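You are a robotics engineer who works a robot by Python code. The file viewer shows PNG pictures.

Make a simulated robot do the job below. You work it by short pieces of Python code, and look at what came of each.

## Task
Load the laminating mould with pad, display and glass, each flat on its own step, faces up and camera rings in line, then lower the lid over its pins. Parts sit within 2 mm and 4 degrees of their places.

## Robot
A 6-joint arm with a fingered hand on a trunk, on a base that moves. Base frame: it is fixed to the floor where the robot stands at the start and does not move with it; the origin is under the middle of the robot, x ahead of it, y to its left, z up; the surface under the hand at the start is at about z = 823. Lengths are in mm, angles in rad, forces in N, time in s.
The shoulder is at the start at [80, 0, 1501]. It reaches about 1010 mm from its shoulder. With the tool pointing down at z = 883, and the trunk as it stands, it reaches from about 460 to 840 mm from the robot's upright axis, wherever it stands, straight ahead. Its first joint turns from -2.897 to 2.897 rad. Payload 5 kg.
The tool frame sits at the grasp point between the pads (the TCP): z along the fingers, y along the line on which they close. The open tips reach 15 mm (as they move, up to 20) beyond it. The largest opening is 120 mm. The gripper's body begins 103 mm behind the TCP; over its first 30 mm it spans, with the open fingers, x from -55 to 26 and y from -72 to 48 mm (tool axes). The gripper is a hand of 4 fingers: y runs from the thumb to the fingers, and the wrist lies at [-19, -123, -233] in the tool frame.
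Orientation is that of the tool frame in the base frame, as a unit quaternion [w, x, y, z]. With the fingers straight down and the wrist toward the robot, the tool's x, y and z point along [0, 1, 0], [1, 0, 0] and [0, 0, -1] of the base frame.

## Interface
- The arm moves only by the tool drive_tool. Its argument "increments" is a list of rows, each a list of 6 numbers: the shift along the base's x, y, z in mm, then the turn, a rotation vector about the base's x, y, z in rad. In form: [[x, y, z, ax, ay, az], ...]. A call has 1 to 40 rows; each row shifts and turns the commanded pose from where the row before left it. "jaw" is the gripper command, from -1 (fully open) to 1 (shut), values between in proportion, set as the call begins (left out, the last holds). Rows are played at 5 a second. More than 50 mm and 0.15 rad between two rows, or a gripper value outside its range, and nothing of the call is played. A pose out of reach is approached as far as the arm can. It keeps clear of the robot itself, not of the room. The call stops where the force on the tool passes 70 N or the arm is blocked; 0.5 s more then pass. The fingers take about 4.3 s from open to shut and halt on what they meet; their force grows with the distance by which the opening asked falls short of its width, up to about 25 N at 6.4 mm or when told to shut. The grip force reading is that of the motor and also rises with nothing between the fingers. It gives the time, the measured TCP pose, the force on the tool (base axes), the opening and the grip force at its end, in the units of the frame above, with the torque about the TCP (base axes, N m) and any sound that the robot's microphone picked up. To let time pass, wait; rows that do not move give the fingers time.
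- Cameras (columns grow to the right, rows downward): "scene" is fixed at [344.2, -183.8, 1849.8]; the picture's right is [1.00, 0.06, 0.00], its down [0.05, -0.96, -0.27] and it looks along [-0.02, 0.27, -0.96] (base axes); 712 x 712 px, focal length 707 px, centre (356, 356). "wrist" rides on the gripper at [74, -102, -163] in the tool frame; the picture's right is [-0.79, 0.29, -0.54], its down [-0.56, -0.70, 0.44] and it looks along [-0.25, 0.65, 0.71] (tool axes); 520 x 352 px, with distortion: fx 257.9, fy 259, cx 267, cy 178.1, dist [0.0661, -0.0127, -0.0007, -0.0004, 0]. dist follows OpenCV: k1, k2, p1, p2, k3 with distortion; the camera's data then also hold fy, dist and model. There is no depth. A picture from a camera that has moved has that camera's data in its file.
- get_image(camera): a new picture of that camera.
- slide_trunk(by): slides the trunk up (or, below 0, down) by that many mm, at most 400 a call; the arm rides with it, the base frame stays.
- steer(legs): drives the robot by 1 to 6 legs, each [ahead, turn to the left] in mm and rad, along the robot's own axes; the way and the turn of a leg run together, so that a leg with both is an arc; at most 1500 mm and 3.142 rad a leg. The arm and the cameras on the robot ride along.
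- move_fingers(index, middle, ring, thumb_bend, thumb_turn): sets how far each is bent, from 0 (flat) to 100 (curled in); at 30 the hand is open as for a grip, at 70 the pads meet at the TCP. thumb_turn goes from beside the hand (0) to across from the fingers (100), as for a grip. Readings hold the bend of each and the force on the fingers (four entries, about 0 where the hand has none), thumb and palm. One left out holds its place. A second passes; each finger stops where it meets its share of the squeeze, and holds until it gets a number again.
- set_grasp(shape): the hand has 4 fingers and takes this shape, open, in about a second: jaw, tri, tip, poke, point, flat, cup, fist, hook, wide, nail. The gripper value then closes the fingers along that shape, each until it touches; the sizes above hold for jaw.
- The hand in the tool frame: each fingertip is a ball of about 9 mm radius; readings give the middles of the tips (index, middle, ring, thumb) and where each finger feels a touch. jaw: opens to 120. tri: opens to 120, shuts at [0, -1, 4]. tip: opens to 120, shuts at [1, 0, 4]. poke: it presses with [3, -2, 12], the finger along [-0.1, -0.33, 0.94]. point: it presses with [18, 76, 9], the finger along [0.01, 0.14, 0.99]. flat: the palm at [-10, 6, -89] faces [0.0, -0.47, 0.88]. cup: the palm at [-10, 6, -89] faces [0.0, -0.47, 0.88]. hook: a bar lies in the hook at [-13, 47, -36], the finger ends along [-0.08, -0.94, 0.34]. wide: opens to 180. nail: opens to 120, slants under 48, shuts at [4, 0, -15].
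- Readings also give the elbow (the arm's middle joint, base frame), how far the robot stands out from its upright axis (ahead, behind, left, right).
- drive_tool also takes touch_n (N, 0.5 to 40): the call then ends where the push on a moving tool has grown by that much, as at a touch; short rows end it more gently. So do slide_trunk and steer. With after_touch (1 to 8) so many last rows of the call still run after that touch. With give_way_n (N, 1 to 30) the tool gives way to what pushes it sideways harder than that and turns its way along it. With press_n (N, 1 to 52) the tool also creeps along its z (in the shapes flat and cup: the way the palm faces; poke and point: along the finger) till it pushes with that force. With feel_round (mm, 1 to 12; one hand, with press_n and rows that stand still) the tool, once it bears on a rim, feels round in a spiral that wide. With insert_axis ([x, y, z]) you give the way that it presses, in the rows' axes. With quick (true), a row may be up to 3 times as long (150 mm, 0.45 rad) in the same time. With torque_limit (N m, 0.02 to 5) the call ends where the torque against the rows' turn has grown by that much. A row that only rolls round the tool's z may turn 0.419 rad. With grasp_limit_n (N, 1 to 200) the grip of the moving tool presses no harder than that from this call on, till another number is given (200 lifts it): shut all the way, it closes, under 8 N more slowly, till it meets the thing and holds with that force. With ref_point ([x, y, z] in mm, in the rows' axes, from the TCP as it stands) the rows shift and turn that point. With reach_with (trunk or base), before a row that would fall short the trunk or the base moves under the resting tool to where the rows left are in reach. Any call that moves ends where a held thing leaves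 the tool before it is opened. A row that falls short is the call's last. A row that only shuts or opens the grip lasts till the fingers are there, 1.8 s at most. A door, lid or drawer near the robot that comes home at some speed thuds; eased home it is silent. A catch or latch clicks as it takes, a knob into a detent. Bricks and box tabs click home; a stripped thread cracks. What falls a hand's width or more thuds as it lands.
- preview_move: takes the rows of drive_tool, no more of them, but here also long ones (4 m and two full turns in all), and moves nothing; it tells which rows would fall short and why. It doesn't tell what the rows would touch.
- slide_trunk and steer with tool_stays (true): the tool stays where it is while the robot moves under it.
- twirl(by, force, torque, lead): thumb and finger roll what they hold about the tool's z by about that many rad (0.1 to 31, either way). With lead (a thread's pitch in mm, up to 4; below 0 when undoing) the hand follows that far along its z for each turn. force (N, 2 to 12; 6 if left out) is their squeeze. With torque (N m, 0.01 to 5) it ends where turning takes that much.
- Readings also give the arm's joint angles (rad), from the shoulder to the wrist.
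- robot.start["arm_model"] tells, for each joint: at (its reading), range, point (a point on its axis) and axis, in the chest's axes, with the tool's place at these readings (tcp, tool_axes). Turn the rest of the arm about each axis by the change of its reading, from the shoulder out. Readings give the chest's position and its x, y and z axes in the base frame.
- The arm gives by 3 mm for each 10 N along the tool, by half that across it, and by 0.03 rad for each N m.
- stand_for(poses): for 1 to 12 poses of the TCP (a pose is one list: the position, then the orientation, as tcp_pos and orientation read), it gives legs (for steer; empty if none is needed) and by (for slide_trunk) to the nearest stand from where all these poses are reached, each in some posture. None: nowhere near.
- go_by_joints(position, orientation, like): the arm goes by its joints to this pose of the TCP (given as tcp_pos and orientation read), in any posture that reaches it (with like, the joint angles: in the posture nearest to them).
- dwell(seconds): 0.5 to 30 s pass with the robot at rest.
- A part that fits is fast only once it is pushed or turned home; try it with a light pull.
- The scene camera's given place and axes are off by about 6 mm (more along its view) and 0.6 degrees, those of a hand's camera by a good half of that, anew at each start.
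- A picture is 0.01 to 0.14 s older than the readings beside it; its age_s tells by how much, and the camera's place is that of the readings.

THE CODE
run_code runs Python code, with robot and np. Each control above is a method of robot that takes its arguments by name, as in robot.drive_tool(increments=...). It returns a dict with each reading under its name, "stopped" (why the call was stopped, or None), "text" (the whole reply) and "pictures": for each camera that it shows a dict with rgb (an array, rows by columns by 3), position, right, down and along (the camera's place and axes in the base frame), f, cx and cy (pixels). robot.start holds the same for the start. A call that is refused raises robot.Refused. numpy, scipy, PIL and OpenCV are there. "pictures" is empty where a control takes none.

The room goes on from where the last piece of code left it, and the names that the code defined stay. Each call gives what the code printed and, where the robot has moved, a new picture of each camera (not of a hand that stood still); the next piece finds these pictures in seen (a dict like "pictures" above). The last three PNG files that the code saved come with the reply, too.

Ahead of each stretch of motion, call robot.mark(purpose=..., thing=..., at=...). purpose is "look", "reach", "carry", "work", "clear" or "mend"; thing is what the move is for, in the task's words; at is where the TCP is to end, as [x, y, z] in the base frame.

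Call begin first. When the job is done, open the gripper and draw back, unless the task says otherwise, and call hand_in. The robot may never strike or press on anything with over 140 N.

Request:
begin()

```text
The code runs in /workdir/runs/start0.
time: 0.0
tcp_pos: [648.4, 302.9, 1112.8]
orientation: [0.0, 0.707, 0.707, 0.0]
wrist_force: [-0.7, 0.6, -0.8]
ft_torque: [-0.01, -0.02, 0.0]
width: 119.7
gripper_force: 0.0
shape: jaw
bend: [30.0, 30.0, 30.0, 30.0, 97.0]
finger forces: [0.0, 0.1, 0.0, 0.0, 0.0, 0.0]
fingertips: [[7.8, 68.4, 4.9], [-13.8, 69.4, 5.4], [-35.5, 69.4, 0.0], [0.1, -69.5, 2.2]]
joint angles: [-0.567, 0.52, 0.0, 1.717, -0.33, -1.665, 0.438]
elbow: [279.2, 127.4, 1166.8]
trunk travel left (down, up): [-780.0, 60.0]
robot x, y, heading: [-1.6, -0.4, -0.002]
stands out: [739.0, 296.0, 393.0, 338.0]
chest position: [0.3, -0.0, 1500.8]
chest axes: [[1.0, 0.0, -0.0001], [0.0, 1.0, -0.0001], [0.0001, 0.0001, 1.0]]
at 0 s; pictures: scene, wrist
```

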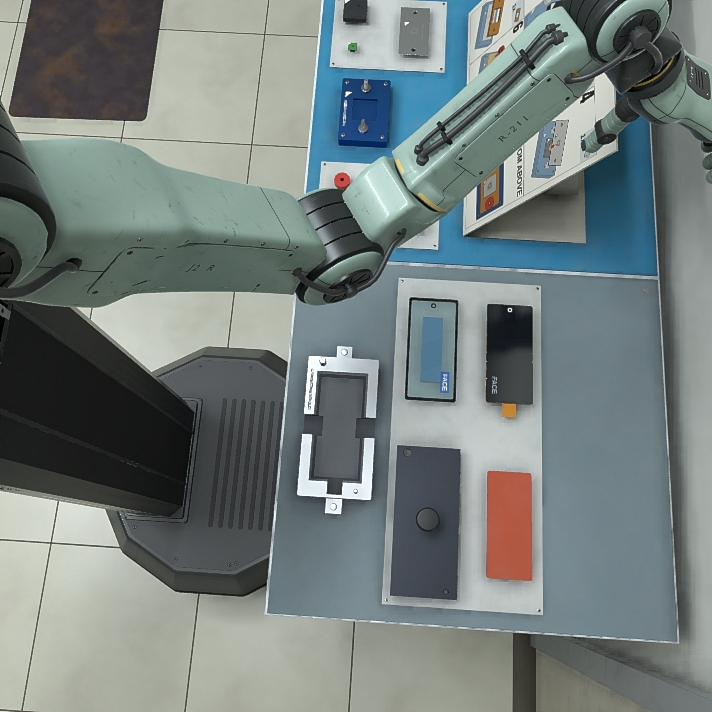

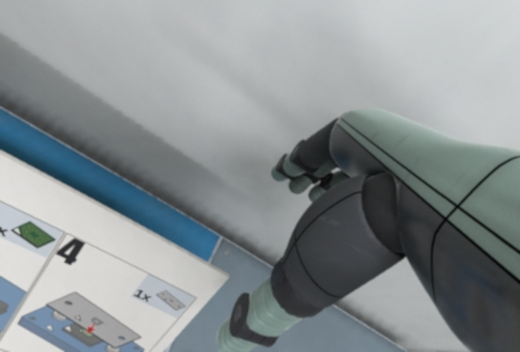

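```python
from PIL import Image
import cv2, json
print(robot.start.keys())
print(robot.start['text'])
print(robot.start['arm_model'])
p=robot.start['pictures']
for k in p:
    print(k,{a:(b if a!='rgb' else b.shape) for a,b in p[k].items()})
S0=p['scene']
def crop(img,x0,y0,x1,y1,s,name):
    c=img[y0:y1,x0:x1]
    c=cv2.resize(c,None,fx=s,fy=s,interpolation=cv2.INTER_CUBIC)
    Image.fromarray(c).save(name)
crop(S0['rgb'],280,330,400,530,6,'a.png')
crop(S0['rgb'],385,280,555,430,6,'b.png')
crop(S0['rgb'],375,435,555,625,5,'c.png')
```

```text
dict_keys(['stopped', 'text', 'time', 'tcp_pos', 'orientation', 'wrist_force', 'ft_torque', 'width', 'gripper_force', 'shape', 'bend', 'finger forces', 'fingertips', 'joint angles', 'elbow', 'trunk travel left (down, up)', 'robot x, y, heading', 'stands out', 'chest position', 'chest axes', 'pictures', 'arm_model'])
time: 0.0
tcp_pos: [648.4, 302.9, 1112.8]
orientation: [0.0, 0.707, 0.707, 0.0]
wrist_force: [-0.7, 0.6, -0.8]
ft_torque: [-0.01, -0.02, 0.0]
width: 119.7
gripper_force: 0.0
shape: jaw
bend: [30.0, 30.0, 30.0, 30.0, 97.0]
finger forces: [0.0, 0.1, 0.0, 0.0, 0.0, 0.0]
fingertips: [[7.8, 68.4, 4.9], [-13.8, 69.4, 5.4], [-35.5, 69.4, 0.0], [0.1, -69.5, 2.2]]
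joint angles: [-0.567, 0.52, 0.0, 1.717, -0.33, -1.665, 0.438]
elbow: [279.2, 127.4, 1166.8]
trunk travel left (down, up): [-780.0, 60.0]
robot x, y, heading: [-1.6, -0.4, -0.002]
stands out: [739.0, 296.0, 393.0, 338.0]
chest position: [0.3, -0.0, 1500.8]
chest axes: [[1.0, 0.0, -0.0001], [0.0, 1.0, -0.0001], [0.0001, 0.0001, 1.0]]
{'at': [-0.56671, 0.51941, 0.0, 1.71705, -0.33022, -1.66487, 0.43808], 'range': [[-2.86234, 2.86234], [-1.15192, 2.16421], [0.0, 0.0], [0.03491, 2.56563], [-2.86234, 2.86234], [-2.00713, 2.00713], [-3.00197, 3.00197]], 'point': [[79.9, -0.2, 105.1], [79.9, -0.2, 0.1], [131.0, 32.4, -105.9], [278.7, 126.4, -334.1], [371.0, 185.2, -297.4], [524.4, 282.7, -154.6], [566.5, 282.8, -210.5]], 'axis': [[0.0001, 0.0001, -1.0], [0.5369, -0.8436, 0.0], [0.0, 0.0, 0.0], [0.5369, -0.8436, 0.0], [0.6635, 0.4222, 0.6177], [0.339, -0.9056, 0.2549], [0.6017, 0.0004, -0.7987]], 'slides': [False, False, False, False, False, False, False], 'tcp': [647.3, 302.3, -387.6], 'tool_axes': [[-0.0002, 1.0, 0.0004], [1.0, 0.0002, -0.0001], [-0.0001, 0.0004, -1.0]]}
scene {'position': array([ 344.2, -183.8, 1849.8]), 'right': array([0.9984, 0.0568, 0.    ]), 'down': array([ 0.0548, -0.9618, -0.2681]), 'along': array([-0.0152,  0.2676, -0.9634]), 'f': 706.7, 'cx': 356.0, 'cy': 356.0, 'age_s': 0.07, 'rgb': (712, 712, 3)}
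wrist {'position': array([ 546.4,  375.9, 1276. ]), 'right': array([ 0.2872, -0.7893,  0.5427]), 'down': array([-0.7003, -0.5595, -0.4432]), 'along': array([ 0.6535, -0.2528, -0.7135]), 'f': 257.9, 'cx': 267.0, 'cy': 178.1, 'fy': 259.0, 'dist': array([ 0.0661, -0.0127, -0.0007, -0.0004,  0.    ]), 'model': 'radial', 'age_s': 0.033, 'rgb': (352, 520, 3)}
at 0 s; pictures: a.png, b.png, c.png
```

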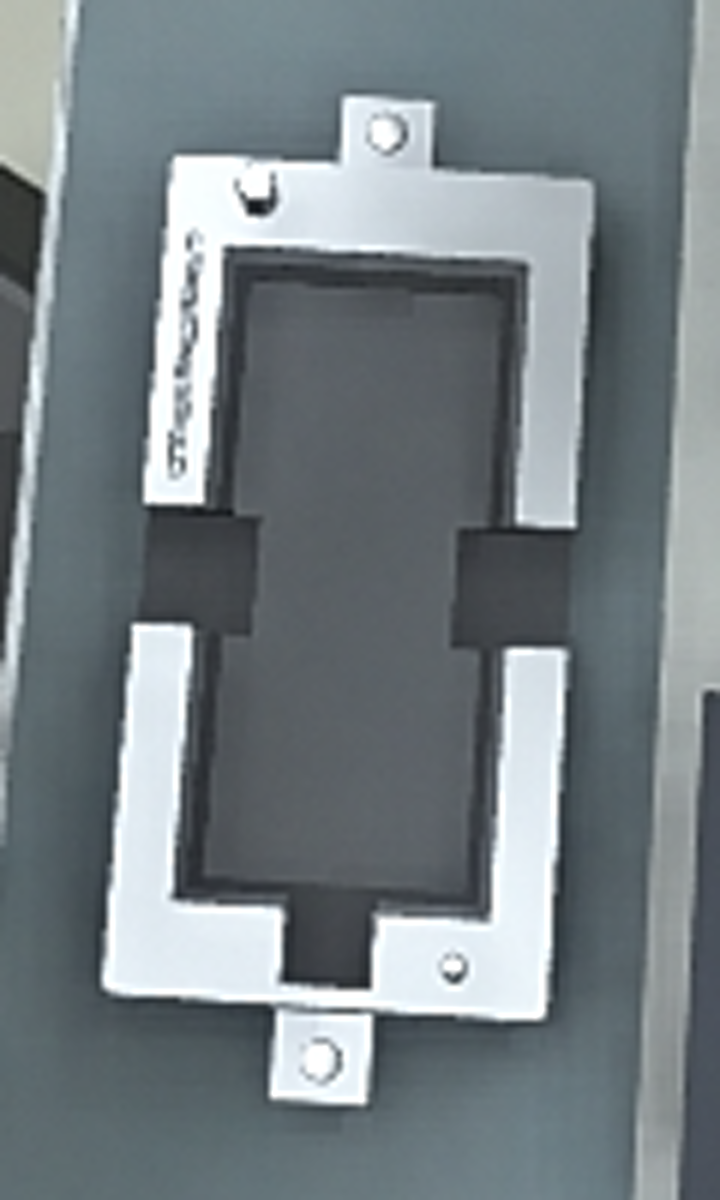

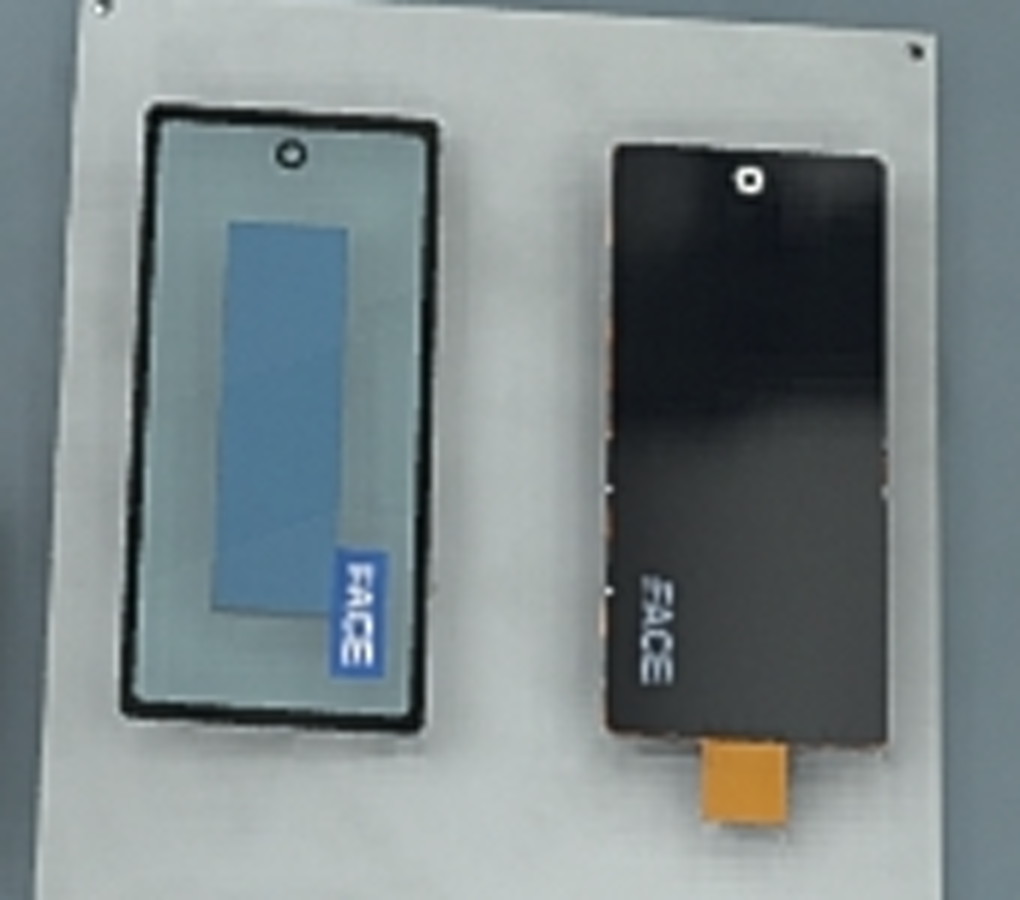

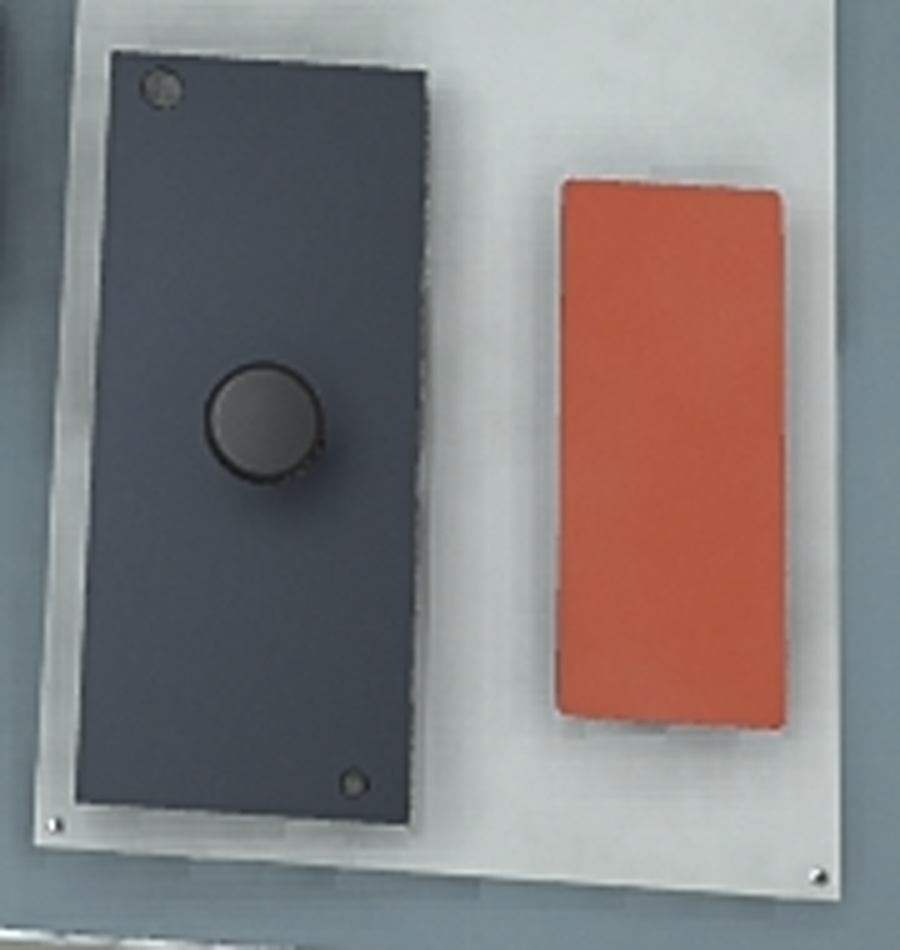

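```python
def ray(c,u,v):
    if 'dist' in c:
        K=np.array([[c['f'],0,c['cx']],[0,c['fy'],c['cy']],[0,0,1]])
        x,y=cv2.undistortPoints(np.array([[[u,v]]],float),K,np.array(c['dist'])).ravel()
    else:
        x,y=(u-c['cx'])/c['f'],(v-c['cy'])/c['f']
    return c['along']+x*c['right']+y*c['down']
def onz(c,u,v,z):
    d=ray(c,u,v); return c['position']+d*(z-c['position'][2])/d[2]
np.set_printoptions(precision=2,suppress=True,linewidth=160)
def cp(x0,y0,s,pts): return [((x+0.5)/s-0.5+x0,(y+0.5)/s-0.5+y0) for x,y in pts]
objs={'mould':cp(280,330,6,[(172,155),(595,180),(547,1020),(103,992)]),
'pocket':cp(280,330,6,[(224,246),(528,263),(491,918),(171,900)]),
'glass':cp(385,280,6,[(147,102),(441,119),(424,735),(119,717)]),
'disp':cp(385,280,6,[(612,142),(888,154),(888,747),(604,734)]),
'lid':cp(375,435,5,[(111,50),(428,70),(409,824),(75,802)]),
'pad':cp(375,435,5,[(562,178),(782,190),(786,729),(557,716)])}
for k,v in objs.items():
    P=np.array([onz(S0,*q,845) for q in v])
    print(k,P.mean(0),[round(np.linalg.norm(P[i]-P[(i+1)%4]),1) for i in range(4)], np.degrees(np.arctan2(*(-(P[0]+P[1]-P[2]-P[3])[0],(P[0]+P[1]-P[2]-P[3])[1]))))
ims=[robot.get_image(camera='scene')['pictures']['scene']['rgb'].astype(float) for i in range(6)]
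print(np.std(np.array(ims),axis=0).mean())
Savg=np.mean(ims,axis=0)
c=Savg[360:420,298:326].astype(np.uint8)
c=cv2.resize(np.rot90(c).copy(),None,fx=16,fy=16,interpolation=cv2.INTER_CUBIC)
Image.fromarray(c).save('a.png')
crop(Savg.astype(np.uint8),280,330,400,530,6,'b.png')
crop(Savg.astype(np.uint8),300,0,712,300,3,'c.png')
q=[0,0.7071,0.7071,0]
print(robot.stand_for(poses=[[309,-13,840]+q,[309,-13,930]+q,[550,-140,840]+q,[555,110,840]+q,[555,110,930]+q,[430,-140,860]+q]))
```

```text
mould [309.46  -9.57 845.  ] [np.float64(104.2), np.float64(203.1), np.float64(103.7), np.float64(203.0)] -0.3176163498512149
pocket [309.22  -9.44 845.  ] [np.float64(74.5), np.float64(158.5), np.float64(75.2), np.float64(158.6)] -0.2559226779933383
glass [439.6  113.55 845.  ] [np.float64(74.0), np.float64(158.3), np.float64(73.7), np.float64(158.4)] -0.3931976946385428
disp [554.16 113.27 845.  ] [np.float64(69.2), np.float64(152.0), np.float64(68.5), np.float64(151.9)] -0.43834853497385856
lid [ 438.37 -134.54  845.  ] [np.float64(90.4), np.float64(203.8), np.float64(90.1), np.float64(203.9)] -0.39901086428238125
pad [ 553.45 -133.91  845.  ] [np.float64(62.0), np.float64(145.3), np.float64(62.0), np.float64(145.3)] -0.11547380646060587
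0.6719610073817097
{'stopped': None, 'text': 'legs: [[0.0, 0.785], [106.1, 0.0], [0.0, -0.785]]\nby: 0.0', 'legs': [[0.0, 0.785], [106.1, 0.0], [0.0, -0.785]], 'by': 0.0, 'pictures': {}}
at 0 s; pictures: scene, wrist, a.png, b.png, c.png
```

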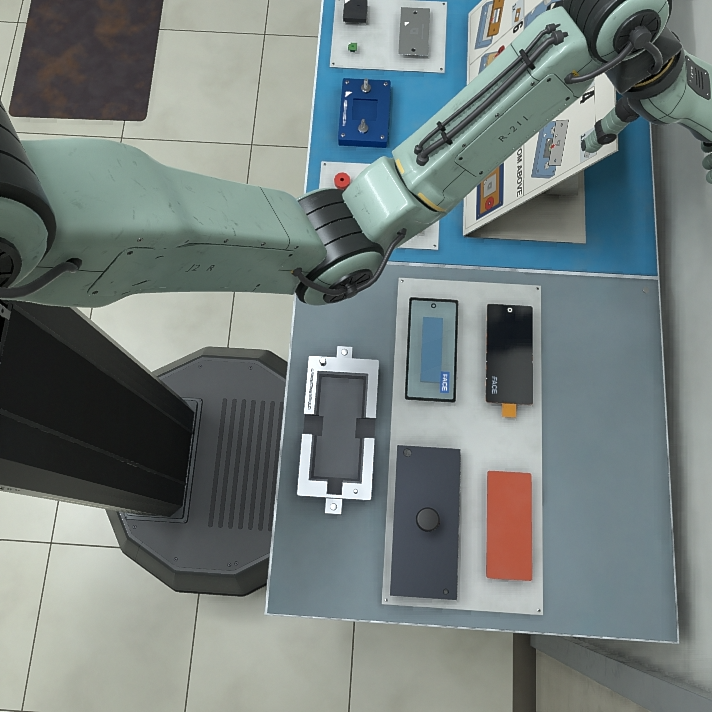

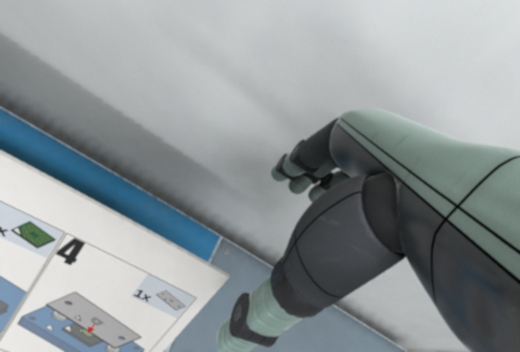

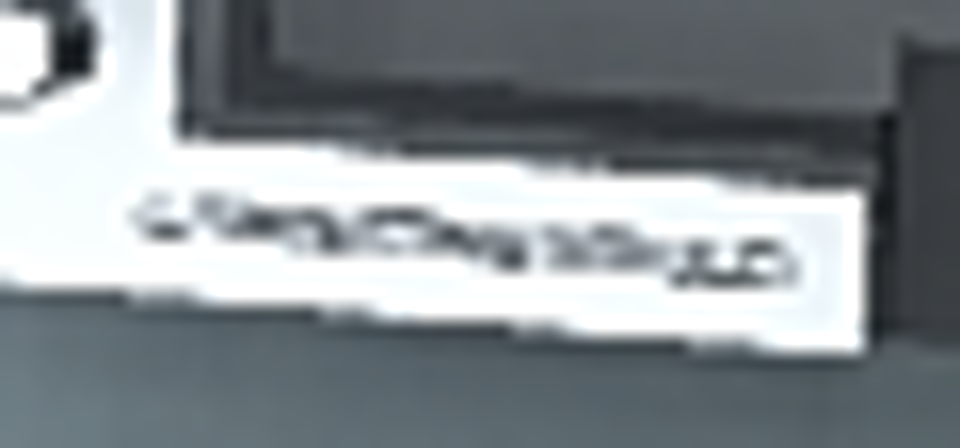

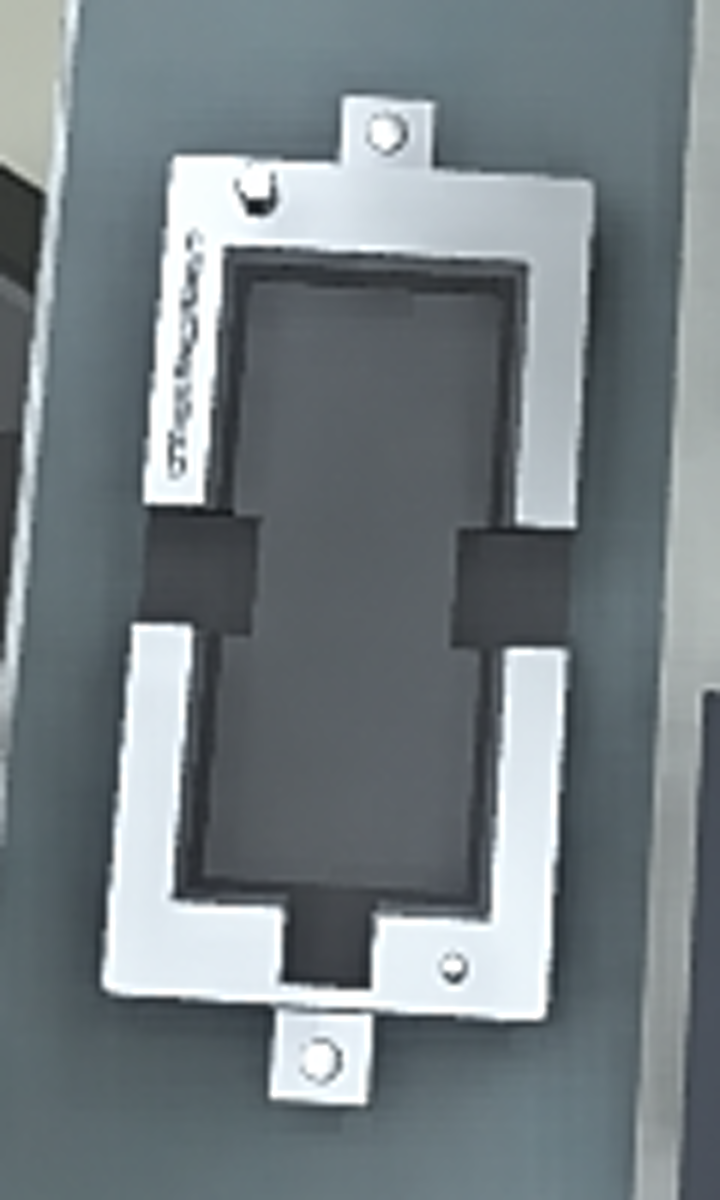

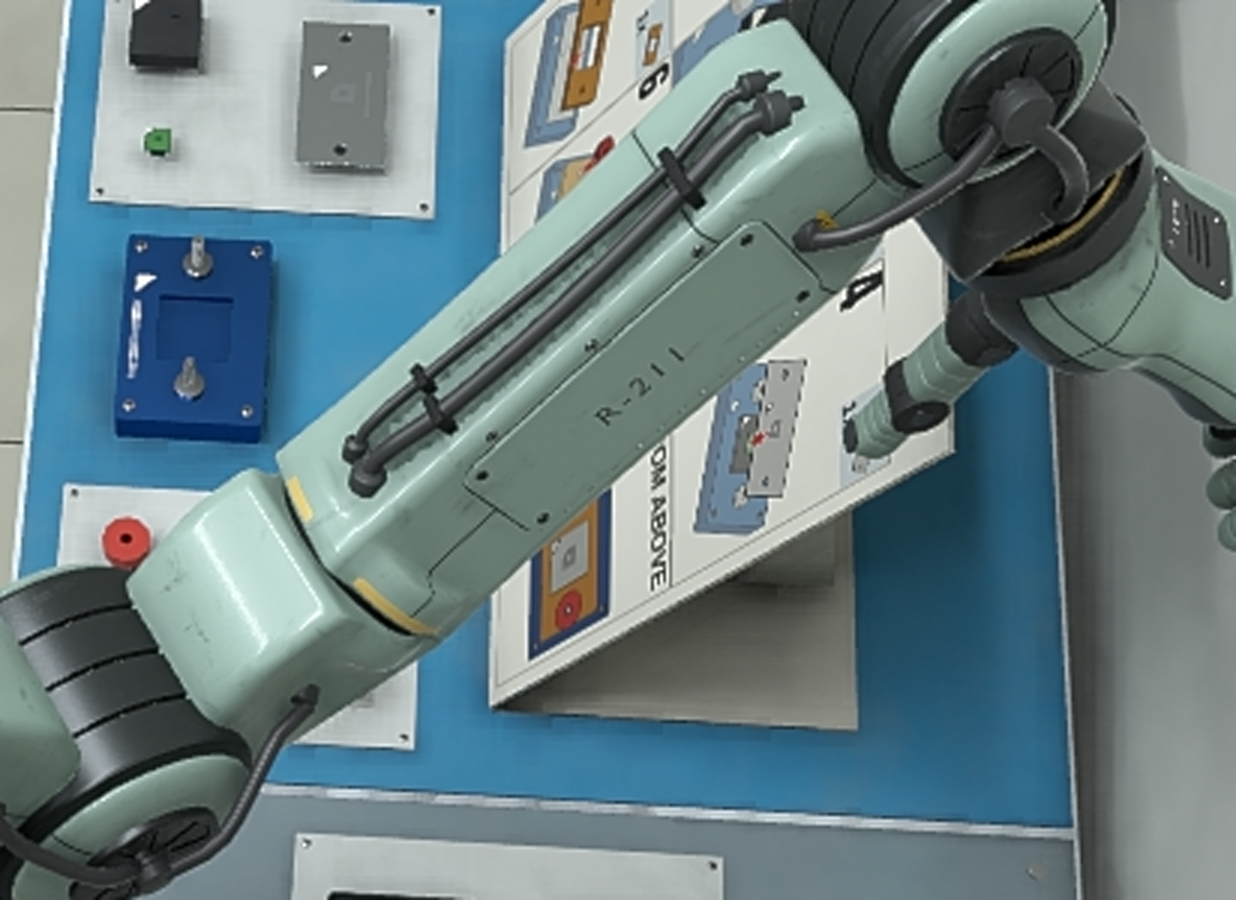

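```python
from scipy.spatial.transform import Rotation as Rot
from scipy.optimize import least_squares
AM=robot.start['arm_model']
q0=np.array(AM['at']); rng=np.array(AM['range']); JP=np.array(AM['point']); JA=np.array(AM['axis'])
act=[0,1,3,4,5,6]
def fk(q,pts=False):
    R=np.eye(3); t=np.zeros(3); out=[]
    for i in range(7):
        out.append(R@JP[i]+t)
        if i==2: continue
        a=JA[i]/np.linalg.norm(JA[i]); Ri=Rot.from_rotvec(a*(q[i]-q0[i])).as_matrix()
        ti=JP[i]-Ri@JP[i]
        t=R@ti+t; R=R@Ri
    p=R@np.array(AM['tcp'])+t; Rt=R@np.array(AM['tool_axes']).T
    return (p,Rt,out) if pts else (p,Rt)
RD=np.array([[0,1,0],[1,0,0],[0,0,-1.]])
def ik(p,R,chest,qi=q0):
    def f(x):
        q=q0.copy(); q[act]=x
        pp,RR=fk(q)
        return np.r_[pp+chest-p,300*Rot.from_matrix(RR@R.T).as_rotvec()]
    r=least_squares(f,np.clip(qi[act],rng[act,0]+1e-3,rng[act,1]-1e-3),bounds=(rng[act,0],rng[act,1]))
    q=q0.copy(); q[act]=r.x
    return q,np.linalg.norm(r.fun)
T={'mould':[309,-10,835],'mouldup':[309,-10,920],'pad':[553,-134,840],'disp':[554,113,840],'lid':[438,-134,870],'glass':[440,113,840]}
for bx in [0,-120,-180,-240]:
  for dz in [0,-100,-200]:
    print('base',bx,'trunk',dz)
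    for k,v in T.items():
        q,e=ik(np.array(v,float),RD,np.array([bx,0,1500.8+dz]))
        print('   ',k,q[act],round(e,1), 'elbow',fk(q,True)[2][3]+[bx,0,1500.8+dz])
```

```text
base 0 trunk 0
    mould [ 0.27 -0.66  2.09  0.22 -0.81 -0.37] 0.0 elbow [-132.48   58.58 1156.4 ]
    mouldup [ 0.27 -0.7   2.35  0.19 -1.03 -0.31] 0.0 elbow [-143.52   61.62 1164.  ]
    pad [ 0.41  0.01  1.62  0.28 -1.04 -0.48] 0.0 elbow [ 117.28  -16.44 1093.99]
    disp [-0.26 -0.04  1.67 -0.18 -1.01  0.31] 0.0 elbow [ 101.07    5.54 1092.54]
    lid [ 0.58 -0.25  1.95  0.37 -1.17 -0.63] 0.0 elbow [  28.56   33.42 1096.58]
    glass [-0.38 -0.31  1.91 -0.26 -1.01  0.45] 0.0 elbow [  -0.03  -31.69 1101.08]
base 0 trunk -100
    mould [ 0.27 -0.7   2.39  0.18 -1.07 -0.31] 0.0 elbow [-143.67   61.66 1064.1 ]
    mouldup [ 0.3  -0.65  2.57  0.2  -1.3  -0.3 ] 21.9 elbow [-124.43   63.59 1052.44]
    pad [ 0.41  0.03  1.89  0.25 -1.32 -0.4 ] 0.0 elbow [124.96 -19.8  994.92]
    disp [-0.26 -0.02  1.94 -0.16 -1.29  0.25] 0.0 elbow [109.66   7.83 993.12]
    lid [ 0.58 -0.2   2.21  0.34 -1.45 -0.52] 0.0 elbow [ 43.35  23.77 994.29]
    glass [-0.38 -0.29  2.19 -0.23 -1.3   0.37] 0.0 elbow [  6.29 -29.2  999.68]
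base 0 trunk -200
    mould [ 0.33 -0.62  2.57  0.22 -1.33 -0.31] 35.3 elbow [-114.5    65.75  947.2 ]
    mouldup [ 0.47 -0.28  2.57  0.38 -1.81 -0.32] 102.7 elbow [ 12.94  33.74 898.9 ]
    pad [ 0.41  0.12  2.09  0.24 -1.61 -0.33] 0.0 elbow [159.07 -34.74 901.18]
    disp [-0.26  0.08  2.15 -0.16 -1.59  0.21] 0.0 elbow [147.09  17.82 897.91]
    lid [ 0.58 -0.07  2.42  0.34 -1.77 -0.41] 0.0 elbow [ 89.42  -6.27 892.11]
    glass [-0.38 -0.18  2.42 -0.22 -1.62  0.29] 0.0 elbow [ 46.17 -13.44 893.56]
base -120 trunk 0
    mould [ 0.13 -0.37  1.94  0.1  -0.93 -0.16] 0.0 elbow [-150.92   14.27 1107.52]
    mouldup [ 0.13 -0.37  2.19  0.08 -1.18 -0.14] 0.0 elbow [-150.16   14.17 1107.3 ]
    pad [ 0.32  0.3   1.24  0.23 -0.93 -0.4 ] 0.0 elbow [ 108.3   -48.48 1122.9 ]
    disp [-0.2   0.26  1.3  -0.15 -0.92  0.25] 0.0 elbow [  98.34   27.42 1117.09]
    lid [ 0.41  0.02  1.69  0.27 -1.12 -0.45] 0.0 elbow [   1.08  -17.85 1094.41]
    glass [-0.26 -0.03  1.65 -0.18 -1.    0.31] 0.0 elbow [ -13.28    6.92 1092.89]
base -120 trunk -100
    mould [ 0.13 -0.36  2.23  0.08 -1.22 -0.13] 0.0 elbow [-147.69   13.85 1006.61]
    mouldup [ 0.13 -0.29  2.44  0.08 -1.51 -0.11] 0.0 elbow [-117.08    9.88  999.39]
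    pad [ 0.32  0.3   1.53  0.2  -1.22 -0.33] 0.0 elbow [ 108.32  -48.49 1022.91]
    disp [-0.2   0.26  1.58 -0.13 -1.21  0.2 ] 0.0 elbow [  99.95   27.74 1017.7 ]
    lid [ 0.41  0.06  1.94  0.24 -1.4  -0.37] 0.0 elbow [ 16.55 -24.53 996.63]
    glass [-0.26 -0.01  1.92 -0.16 -1.29  0.25] 0.0 elbow [ -4.8    9.15 993.59]
base -120 trunk -200
    mould [ 0.13 -0.26  2.47  0.08 -1.56 -0.1 ] 0.0 elbow [-108.22    8.73  897.76]
    mouldup [ 0.14 -0.04  2.57  0.09 -1.91 -0.08] 19.7 elbow [-19.27  -2.94 892.49]
    pad [ 0.32  0.37  1.74  0.19 -1.48 -0.27] 0.0 elbow [132.65 -56.42 934.52]
    disp [-0.2   0.33  1.78 -0.12 -1.48  0.17] 0.0 elbow [126.7   33.06 929.  ]
    lid [ 0.41  0.17  2.13  0.24 -1.69 -0.3 ] 0.0 elbow [ 58.15 -42.49 906.19]
    glass [-0.26  0.09  2.13 -0.15 -1.59  0.2 ] 0.0 elbow [ 32.24  18.87 898.85]
base -180 trunk 0
    mould [ 0.1  -0.23  1.83  0.07 -0.96 -0.12] 0.0 elbow [-153.16    5.34 1095.45]
    mouldup [ 0.1  -0.22  2.07  0.07 -1.21 -0.1 ] 0.0 elbow [-149.32    4.95 1094.96]
    pad [ 0.28  0.47  0.97  0.23 -0.83 -0.38] 0.0 elbow [ 111.3   -61.23 1156.2 ]
    disp [-0.17  0.43  1.03 -0.14 -0.83  0.24] 0.0 elbow [ 102.22   35.58 1147.31]
    lid [ 0.35  0.15  1.53  0.24 -1.08 -0.4 ] 0.0 elbow [  -5.85  -34.89 1104.48]
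    glass [-0.22  0.12  1.48 -0.16 -0.97  0.27] 0.0 elbow [ -15.58   18.87 1101.24]
base -180 trunk -100
    mould [ 0.1  -0.21  2.11  0.06 -1.26 -0.1 ] 0.0 elbow [-146.33    4.64  994.6 ]
    mouldup [ 0.1  -0.13  2.3   0.06 -1.53 -0.08] 0.0 elbow [-114.33    1.36  992.2 ]
    pad [ 0.28  0.45  1.3   0.19 -1.13 -0.31] 0.0 elbow [ 102.15  -58.58 1050.3 ]
    disp [-0.17  0.41  1.36 -0.12 -1.14  0.19] 0.0 elbow [  95.43   34.38 1043.39]
    lid [ 0.35  0.19  1.78  0.21 -1.35 -0.33] 0.0 elbow [   6.73  -39.53 1008.12]
    glass [-0.22  0.13  1.76 -0.14 -1.26  0.22] 0.0 elbow [  -9.58   20.22 1002.62]
base -180 trunk -200
    mould [ 0.1  -0.11  2.33  0.06 -1.58 -0.08] 0.0 elbow [-105.77    0.49  891.99]
    mouldup [ 0.1   0.06  2.48  0.06 -1.89 -0.06] 0.0 elbow [-39.2   -6.33 896.56]
    pad [ 0.28  0.5   1.52  0.17 -1.39 -0.26] 0.0 elbow [119.31 -63.54 961.66]
    disp [-0.17  0.47  1.57 -0.11 -1.4   0.16] 0.0 elbow [114.81  37.8  955.06]
    lid [ 0.35  0.29  1.96  0.21 -1.63 -0.27] 0.0 elbow [ 43.05 -52.94 921.47]
    glass [-0.22  0.22  1.96 -0.13 -1.54  0.18] 0.0 elbow [ 22.65  27.46 911.79]
base -240 trunk 0
    mould [ 0.08 -0.08  1.69  0.06 -0.97 -0.1 ] 0.0 elbow [-153.97   -0.61 1092.  ]
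    mouldup [ 0.08 -0.07  1.93  0.05 -1.22 -0.09] 0.0 elbow [-149.37   -1.   1092.09]
    pad [ 0.25  0.75  0.47  0.27 -0.6  -0.43] 0.0 elbow [ 135.16  -76.81 1228.53]
    disp [-0.16  0.67  0.61 -0.16 -0.65  0.25] 0.0 elbow [ 119.82   44.25 1206.1 ]
    lid [ 0.31  0.3   1.32  0.22 -1.01 -0.37] 0.0 elbow [  -9.91  -48.55 1123.62]
    glass [-0.19  0.27  1.27 -0.15 -0.92  0.25] 0.0 elbow [ -15.51   28.28 1119.43]
base -240 trunk -100
    mould [ 0.08 -0.06  1.97  0.05 -1.26 -0.08] 0.0 elbow [-146.34   -1.26  992.18]
    mouldup [ 0.08  0.01  2.15  0.05 -1.52 -0.07] 0.0 elbow [-115.96   -3.83  994.36]
    pad [ 0.25  0.62  1.01  0.18 -1.01 -0.3 ] 0.0 elbow [  99.47  -67.53 1092.16]
    disp [-0.16  0.58  1.07 -0.11 -1.02  0.18] 0.0 elbow [  93.31   40.05 1082.47]
    lid [ 0.31  0.32  1.59  0.19 -1.29 -0.31] 0.0 elbow [  -2.38  -50.98 1027.03]
    glass [-0.19  0.28  1.56 -0.12 -1.21  0.2 ] 0.0 elbow [ -14.55   28.47 1019.81]
base -240 trunk -200
    mould [ 0.08  0.03  2.18  0.05 -1.57 -0.07] 0.0 elbow [-108.19   -4.49  895.28]
    mouldup [ 0.08  0.18  2.31  0.05 -1.84 -0.05] 0.0 elbow [-50.78  -9.35 906.94]
    pad [ 0.25  0.65  1.26  0.16 -1.28 -0.25] 0.0 elbow [106.81 -69.43 998.91]
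    disp [-0.16  0.61  1.31 -0.1  -1.29  0.15] 0.0 elbow [103.1   41.61 990.71]
    lid [ 0.31  0.41  1.76  0.19 -1.55 -0.26] 0.0 elbow [ 27.5  -60.62 942.58]
    glass [-0.19  0.35  1.76 -0.12 -1.48  0.17] 0.0 elbow [ 11.54  33.59 931.26]
at 0 s; pictures: none, as the robot has not moved
```

```python
LOG=[]; VIEWS=[]
last=robot.start
def quatR(q): return Rot.from_quat([q[1],q[2],q[3],q[0]]).as_matrix()
def rec(r,name=None,show=True):
    global last
    last=r; LOG.append(r)
    if name and r.get('pictures'):
        VIEWS.append(dict(name=name,r=r,pics=r['pictures']))
    if show:
        print({k:r.get(k) for k in ['stopped','time','tcp_pos','orientation','wrist_force','ft_torque','width','gripper_force','finger forces','fingertips']})
    return r
def bez(ctrl,step=40,n=None):
    ctrl=np.array(ctrl,float)
    from math import comb
    m=len(ctrl)-1; t=np.linspace(0,1,400)[:,None]
    C=sum(comb(m,i)*t**i*(1-t)**(m-i)*ctrl[i] for i in range(m+1))
    s=np.r_[0,np.cumsum(np.linalg.norm(np.diff(C,axis=0),axis=1))]
    if n is None: n=max(2,int(np.ceil(1.5*s[-1]/step)))
    u=np.linspace(0,1,n+1); u=3*u**2-2*u**3
    P=np.array([np.interp(u*s[-1],s,C[:,k]) for k in range(3)]).T
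    return np.diff(P,axis=0),np.diff(u)
def rows(ctrl,step=40,rv=(0,0,0),n=None):
    d,du=bez(ctrl,step,n)
    return [[float(x) for x in np.r_[d[i],np.array(rv)*du[i]]] for i in range(len(d))]
p0=np.array(last['tcp_pos'])
R1=rows([p0,[630,130,1113],[495,-45,965]],45)
print(len(R1),robot.preview_move(increments=R1)['text'])
```

```text
14 every row is in reach
fingertips at the last pose, as now bent (base frame): [[562.0, -37.0, 961.0], [563.0, -59.0, 960.0], [563.0, -81.0, 965.0], [425.0, -45.0, 963.0]]
at 0 s; pictures: scene, wrist
```

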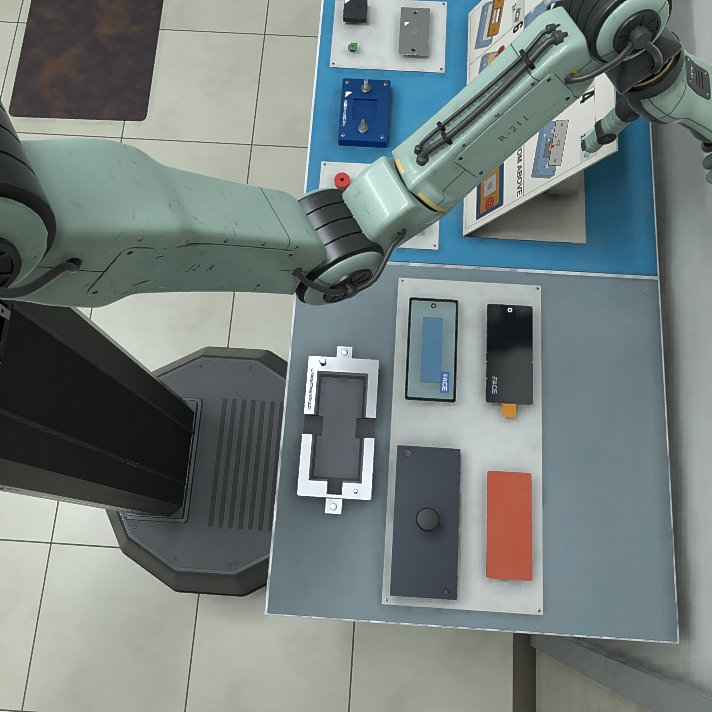

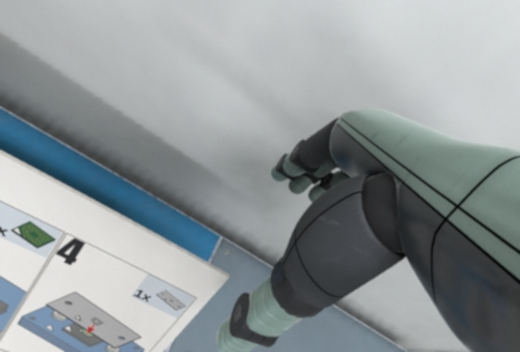

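```python
def snap(name,cams=('wrist','scene')):
    pics={}
    for c in cams:
        r=robot.get_image(camera=c); pics[c]=r['pictures'][c]
    VIEWS.append(dict(name=name,r=last,pics=pics))
    return pics
def big(img,s,name):
    Image.fromarray(cv2.resize(img,None,fx=s,fy=s,interpolation=cv2.INTER_CUBIC)).save(name)
robot.mark(purpose='reach',thing='pad',at=[495,-45,965])
r=rec(robot.drive_tool(increments=R1))
print(r['pictures'].keys())
r=rec(robot.set_grasp(shape='tip'))
print(r['text'])
pc=snap('v1')
big(pc['wrist']['rgb'],2.5,'a.png')
```

```text
{'stopped': None, 'time': 3.2, 'tcp_pos': [493.2, -44.8, 965.7], 'orientation': [-0.001, 0.707, 0.707, 0.001], 'wrist_force': [1.4, 0.3, -1.1], 'ft_torque': [-0.02, -0.01, 0.02], 'width': 119.7, 'gripper_force': 0.0, 'finger forces': [0.0, 0.1, 0.1, 0.1, 0.0, 0.0], 'fingertips': [[7.8, 68.4, 4.9], [-13.8, 69.4, 5.4], [-35.5, 69.4, 0.0], [-0.1, -70.1, 2.2]]}
dict_keys([])
{'stopped': None, 'time': 4.1, 'tcp_pos': [493.5, -44.6, 966.0], 'orientation': [0.0, 0.707, 0.707, 0.0], 'wrist_force': [0.5, 0.6, 0.3], 'ft_torque': [0.01, 0.03, 0.0], 'width': 116.1, 'gripper_force': 0.0, 'finger forces': [0.0, 0.0, 0.1, 0.0, 0.0, 0.0], 'fingertips': [[1.2, 63.4, 5.2], [-11.4, -4.0, -49.0], [-33.1, -7.7, -63.1], [-0.1, -70.1, 2.2]]}
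time: 4.1
tcp_pos: [493.5, -44.6, 966.0]
orientation: [0.0, 0.707, 0.707, 0.0]
wrist_force: [0.5, 0.6, 0.3]
ft_torque: [0.01, 0.03, 0.0]
width: 116.1
gripper_force: 0.0
shape: tip
bend: [32.0, 90.0, 94.0, 30.0, 97.0]
finger forces: [0.0, 0.0, 0.1, 0.0, 0.0, 0.0]
fingertips: [[1.2, 63.4, 5.2], [-11.4, -4.0, -49.0], [-33.1, -7.7, -63.1], [-0.1, -70.1, 2.2]]
joint angles: [0.213, -0.164, 0.0, 2.161, 0.131, -1.365, -0.199]
elbow: [53.0, 5.2, 1092.9]
trunk travel left (down, up): [-780.0, 60.0]
robot x, y, heading: [-1.6, -0.4, -0.002]
stands out: [569.0, 296.0, 338.0, 338.0]
chest position: [0.2, -0.2, 1500.8]
chest axes: [[1.0, 0.0, 0.0], [0.0, 1.0, 0.0], [0.0, 0.0, 1.0]]
at 4 s; pictures: scene, wrist, a.png
```

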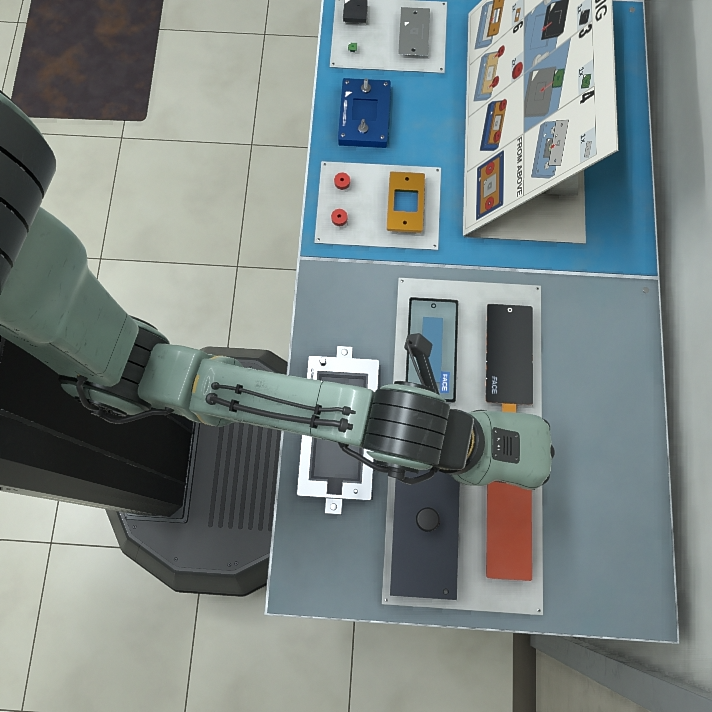

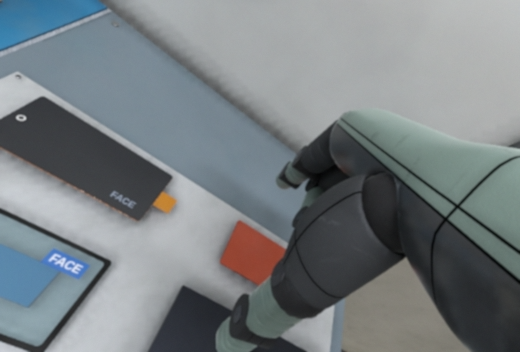

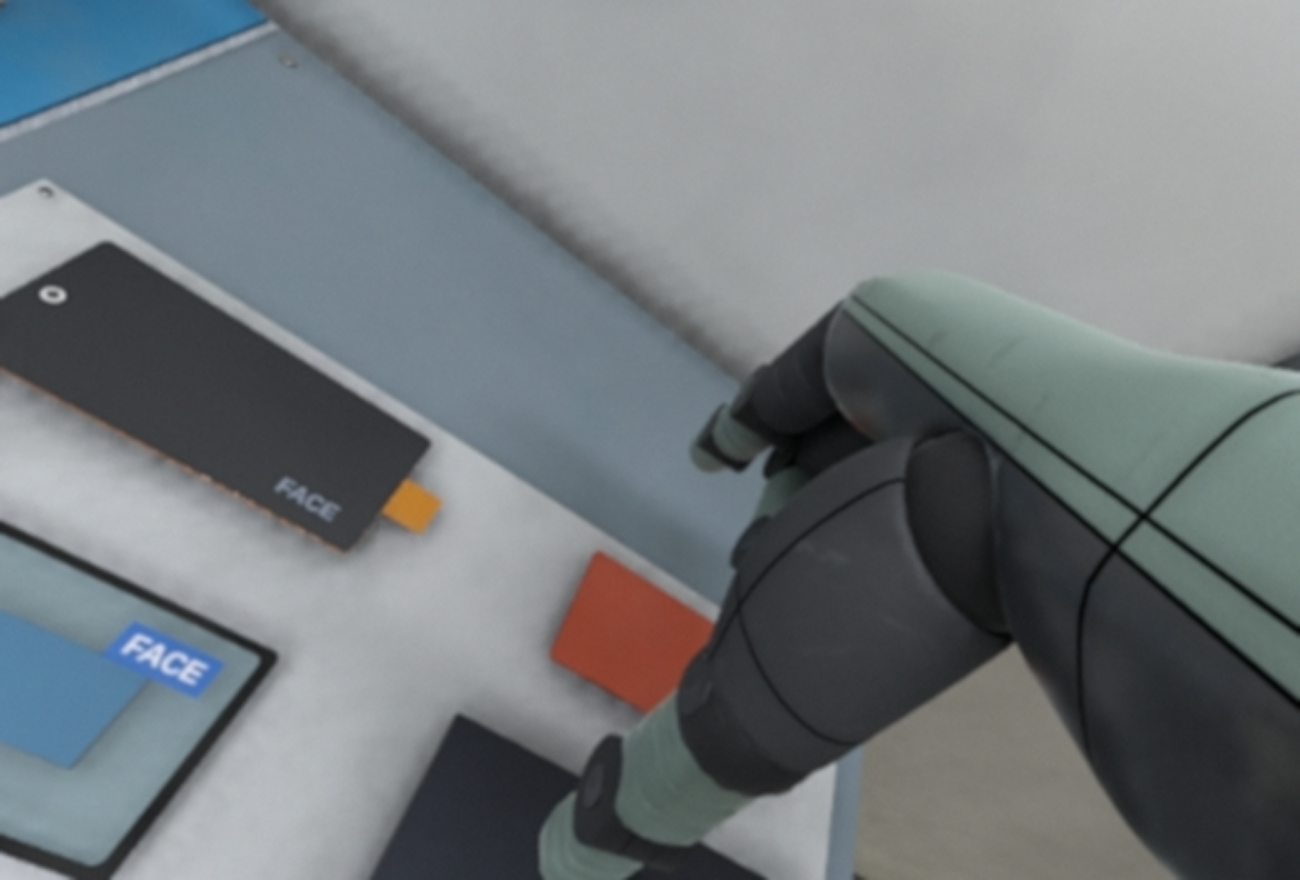

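```python
robot.mark(purpose='reach',thing='pad',at=[303,-45,966])
r=rec(robot.steer(legs=[[-190,0]]))
print(r['text'])
pc=snap('v2')
big(pc['wrist']['rgb'],2.5,'a.png')
print({k:v for k,v in pc['scene'].items() if k!='rgb'})
print({k:v for k,v in pc['wrist'].items() if k!='rgb'})
```

```text
{'stopped': None, 'time': 6.2, 'tcp_pos': [300.7, -44.3, 964.7], 'orientation': [0.0, 0.708, 0.707, 0.001], 'wrist_force': [-0.4, 0.2, 0.5], 'ft_torque': [0.01, -0.01, -0.01], 'width': 116.1, 'gripper_force': 0.0, 'finger forces': [0.1, 0.0, 0.0, 0.1, 0.1, 0.0], 'fingertips': [[1.2, 63.4, 5.2], [-11.9, -3.4, -55.6], [-33.0, -8.4, -64.8], [-0.1, -70.1, 2.2]]}
time: 6.2
tcp_pos: [300.7, -44.3, 964.7]
orientation: [0.0, 0.708, 0.707, 0.001]
wrist_force: [-0.4, 0.2, 0.5]
ft_torque: [0.01, -0.01, -0.01]
width: 116.1
gripper_force: 0.0
shape: tip
bend: [32.0, 93.0, 95.0, 30.0, 97.0]
finger forces: [0.1, 0.0, 0.0, 0.1, 0.1, 0.0]
fingertips: [[1.2, 63.4, 5.2], [-11.9, -3.4, -55.6], [-33.0, -8.4, -64.8], [-0.1, -70.1, 2.2]]
joint angles: [0.215, -0.164, 0.0, 2.161, 0.131, -1.363, -0.199]
elbow: [-140.3, 7.4, 1090.9]
trunk travel left (down, up): [-780.0, 60.0]
robot x, y, heading: [-188.0, -0.6, 0.0]
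stands out: [568.0, 296.0, 338.0, 338.0]
chest position: [-191.4, -0.5, 1501.2]
chest axes: [[1.0, -0.0018, 0.0012], [0.0018, 1.0, 0.0], [-0.0012, 0.0, 1.0]]
{'position': array([ 344.2, -183.8, 1849.8]), 'right': array([1.  , 0.06, 0.  ]), 'down': array([ 0.05, -0.96, -0.27]), 'along': array([-0.02,  0.27, -0.96]), 'f': 706.7, 'cx': 356.0, 'cy': 356.0, 'age_s': 0.11}
{'position': array([ 199.3,   28.6, 1128.8]), 'right': array([ 0.29, -0.79,  0.54]), 'down': array([-0.7 , -0.56, -0.44]), 'along': array([ 0.65, -0.25, -0.71]), 'f': 257.9, 'cx': 267.0, 'cy': 178.1, 'fy': 259.0, 'dist': array([ 0.07, -0.01, -0.  , -0.  ,  0.  ]), 'model': 'radial', 'age_s': 0.04}
at 6 s; pictures: scene, wrist, a.png
```

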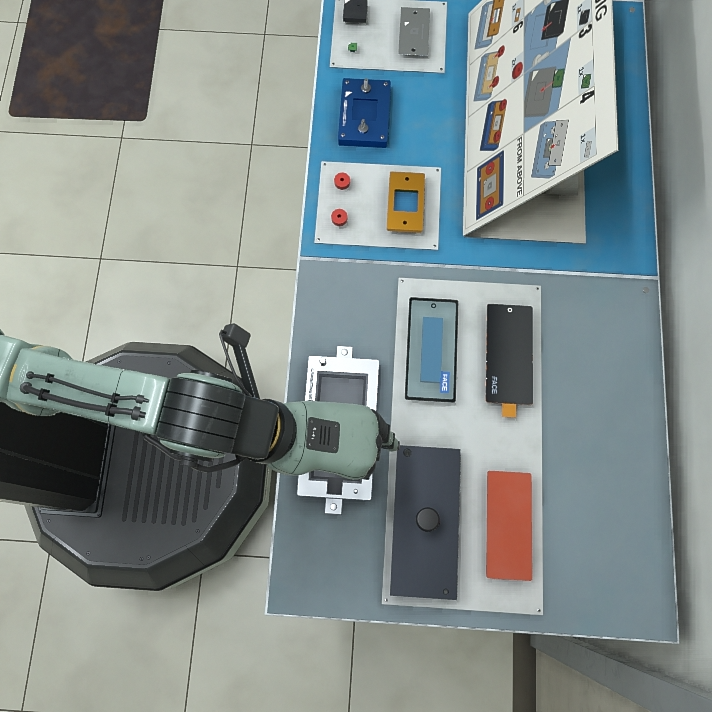

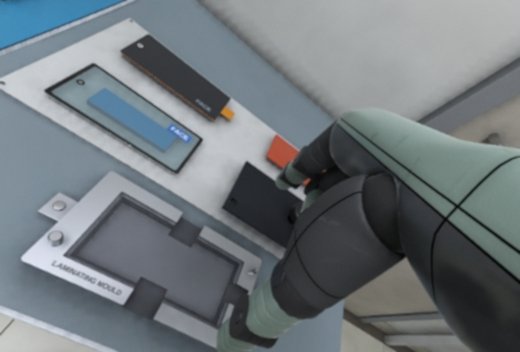

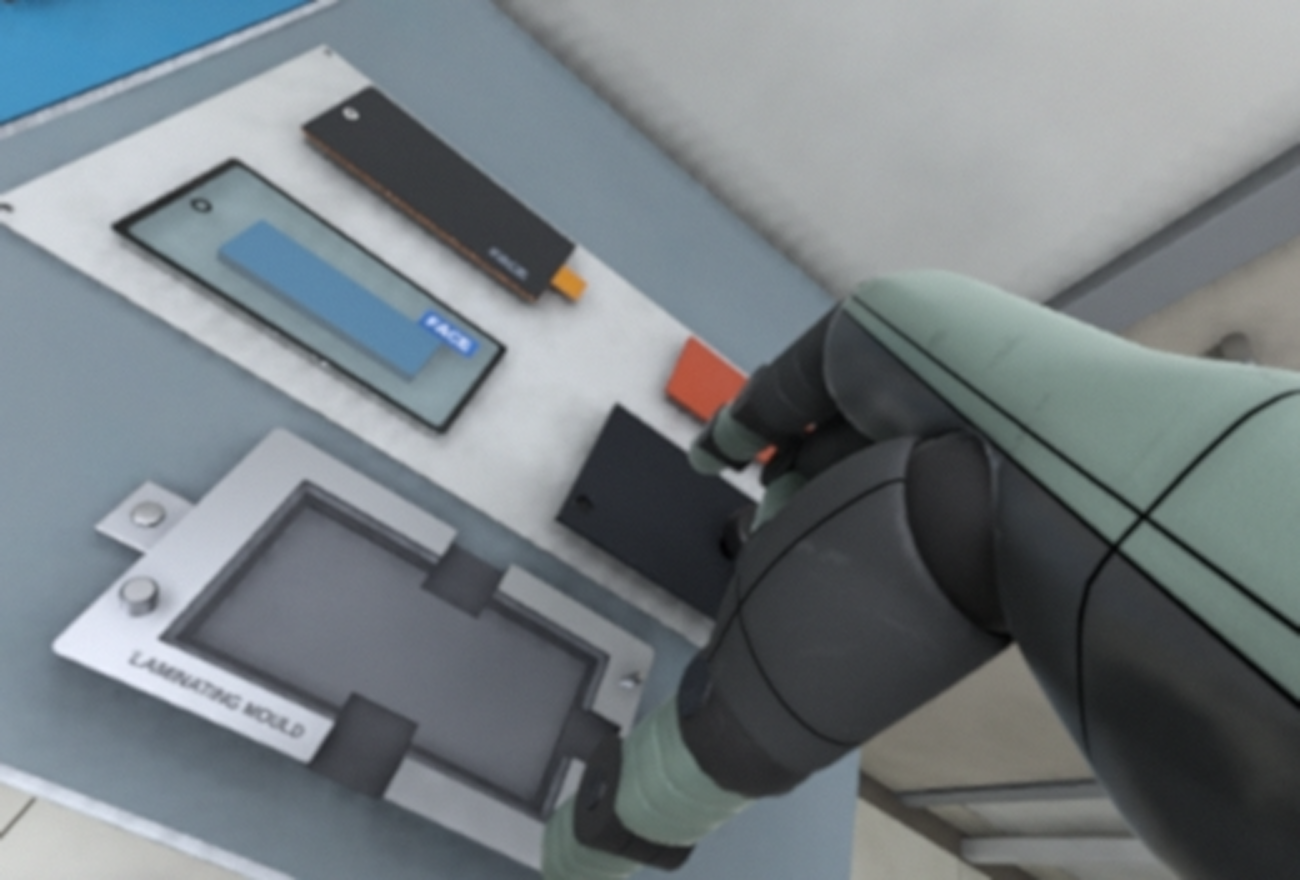

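```python
def snap(name,cams=('wrist','scene'),n=4):
    pics={}
    for c in cams:
        rs=[robot.get_image(camera=c) for i in range(n)]
        p=dict(rs[-1]['pictures'][c])
        p['avg']=np.mean([x['pictures'][c]['rgb'].astype(np.float32) for x in rs],axis=0)
        p['rgb']=np.clip(p['avg']+0.5,0,255).astype(np.uint8)
        pics[c]=p
    V[name]=dict(name=name,r=last,pics=pics)
    return pics
V={v['name']:v for v in VIEWS}
old=V['v2']['pics']['wrist']
pc=snap('v2')
np.set_printoptions(precision=4)
print(old['position'],pc['wrist']['position'],old['along'],pc['wrist']['along'])
print(robot.get_image(camera='wrist')['text'])
np.set_printoptions(precision=2)
def crop(img,x0,y0,x1,y1,s,name,gamma=1.0):
    c=img[y0:y1,x0:x1].astype(np.float32)
    c=cv2.resize(c,None,fx=s,fy=s,interpolation=cv2.INTER_CUBIC)
    c=255*(np.clip(c,0,255)/255)**gamma
    Image.fromarray(c.astype(np.uint8)).save(name)
W2=pc['wrist']
crop(W2['rgb'],10,160,160,310,8,'a.png',0.7)
crop(W2['rgb'],120,200,280,352,8,'b.png',0.7)
crop(W2['rgb'],0,0,320,230,4,'c.png',0.7)
```

```text
[ 199.3   28.6 1128.8] [ 199.3   28.6 1128.8] [ 0.6524 -0.2548 -0.7138] [ 0.6524 -0.2548 -0.7138]
taken
at 6 s; pictures: a.png, b.png, c.png
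```

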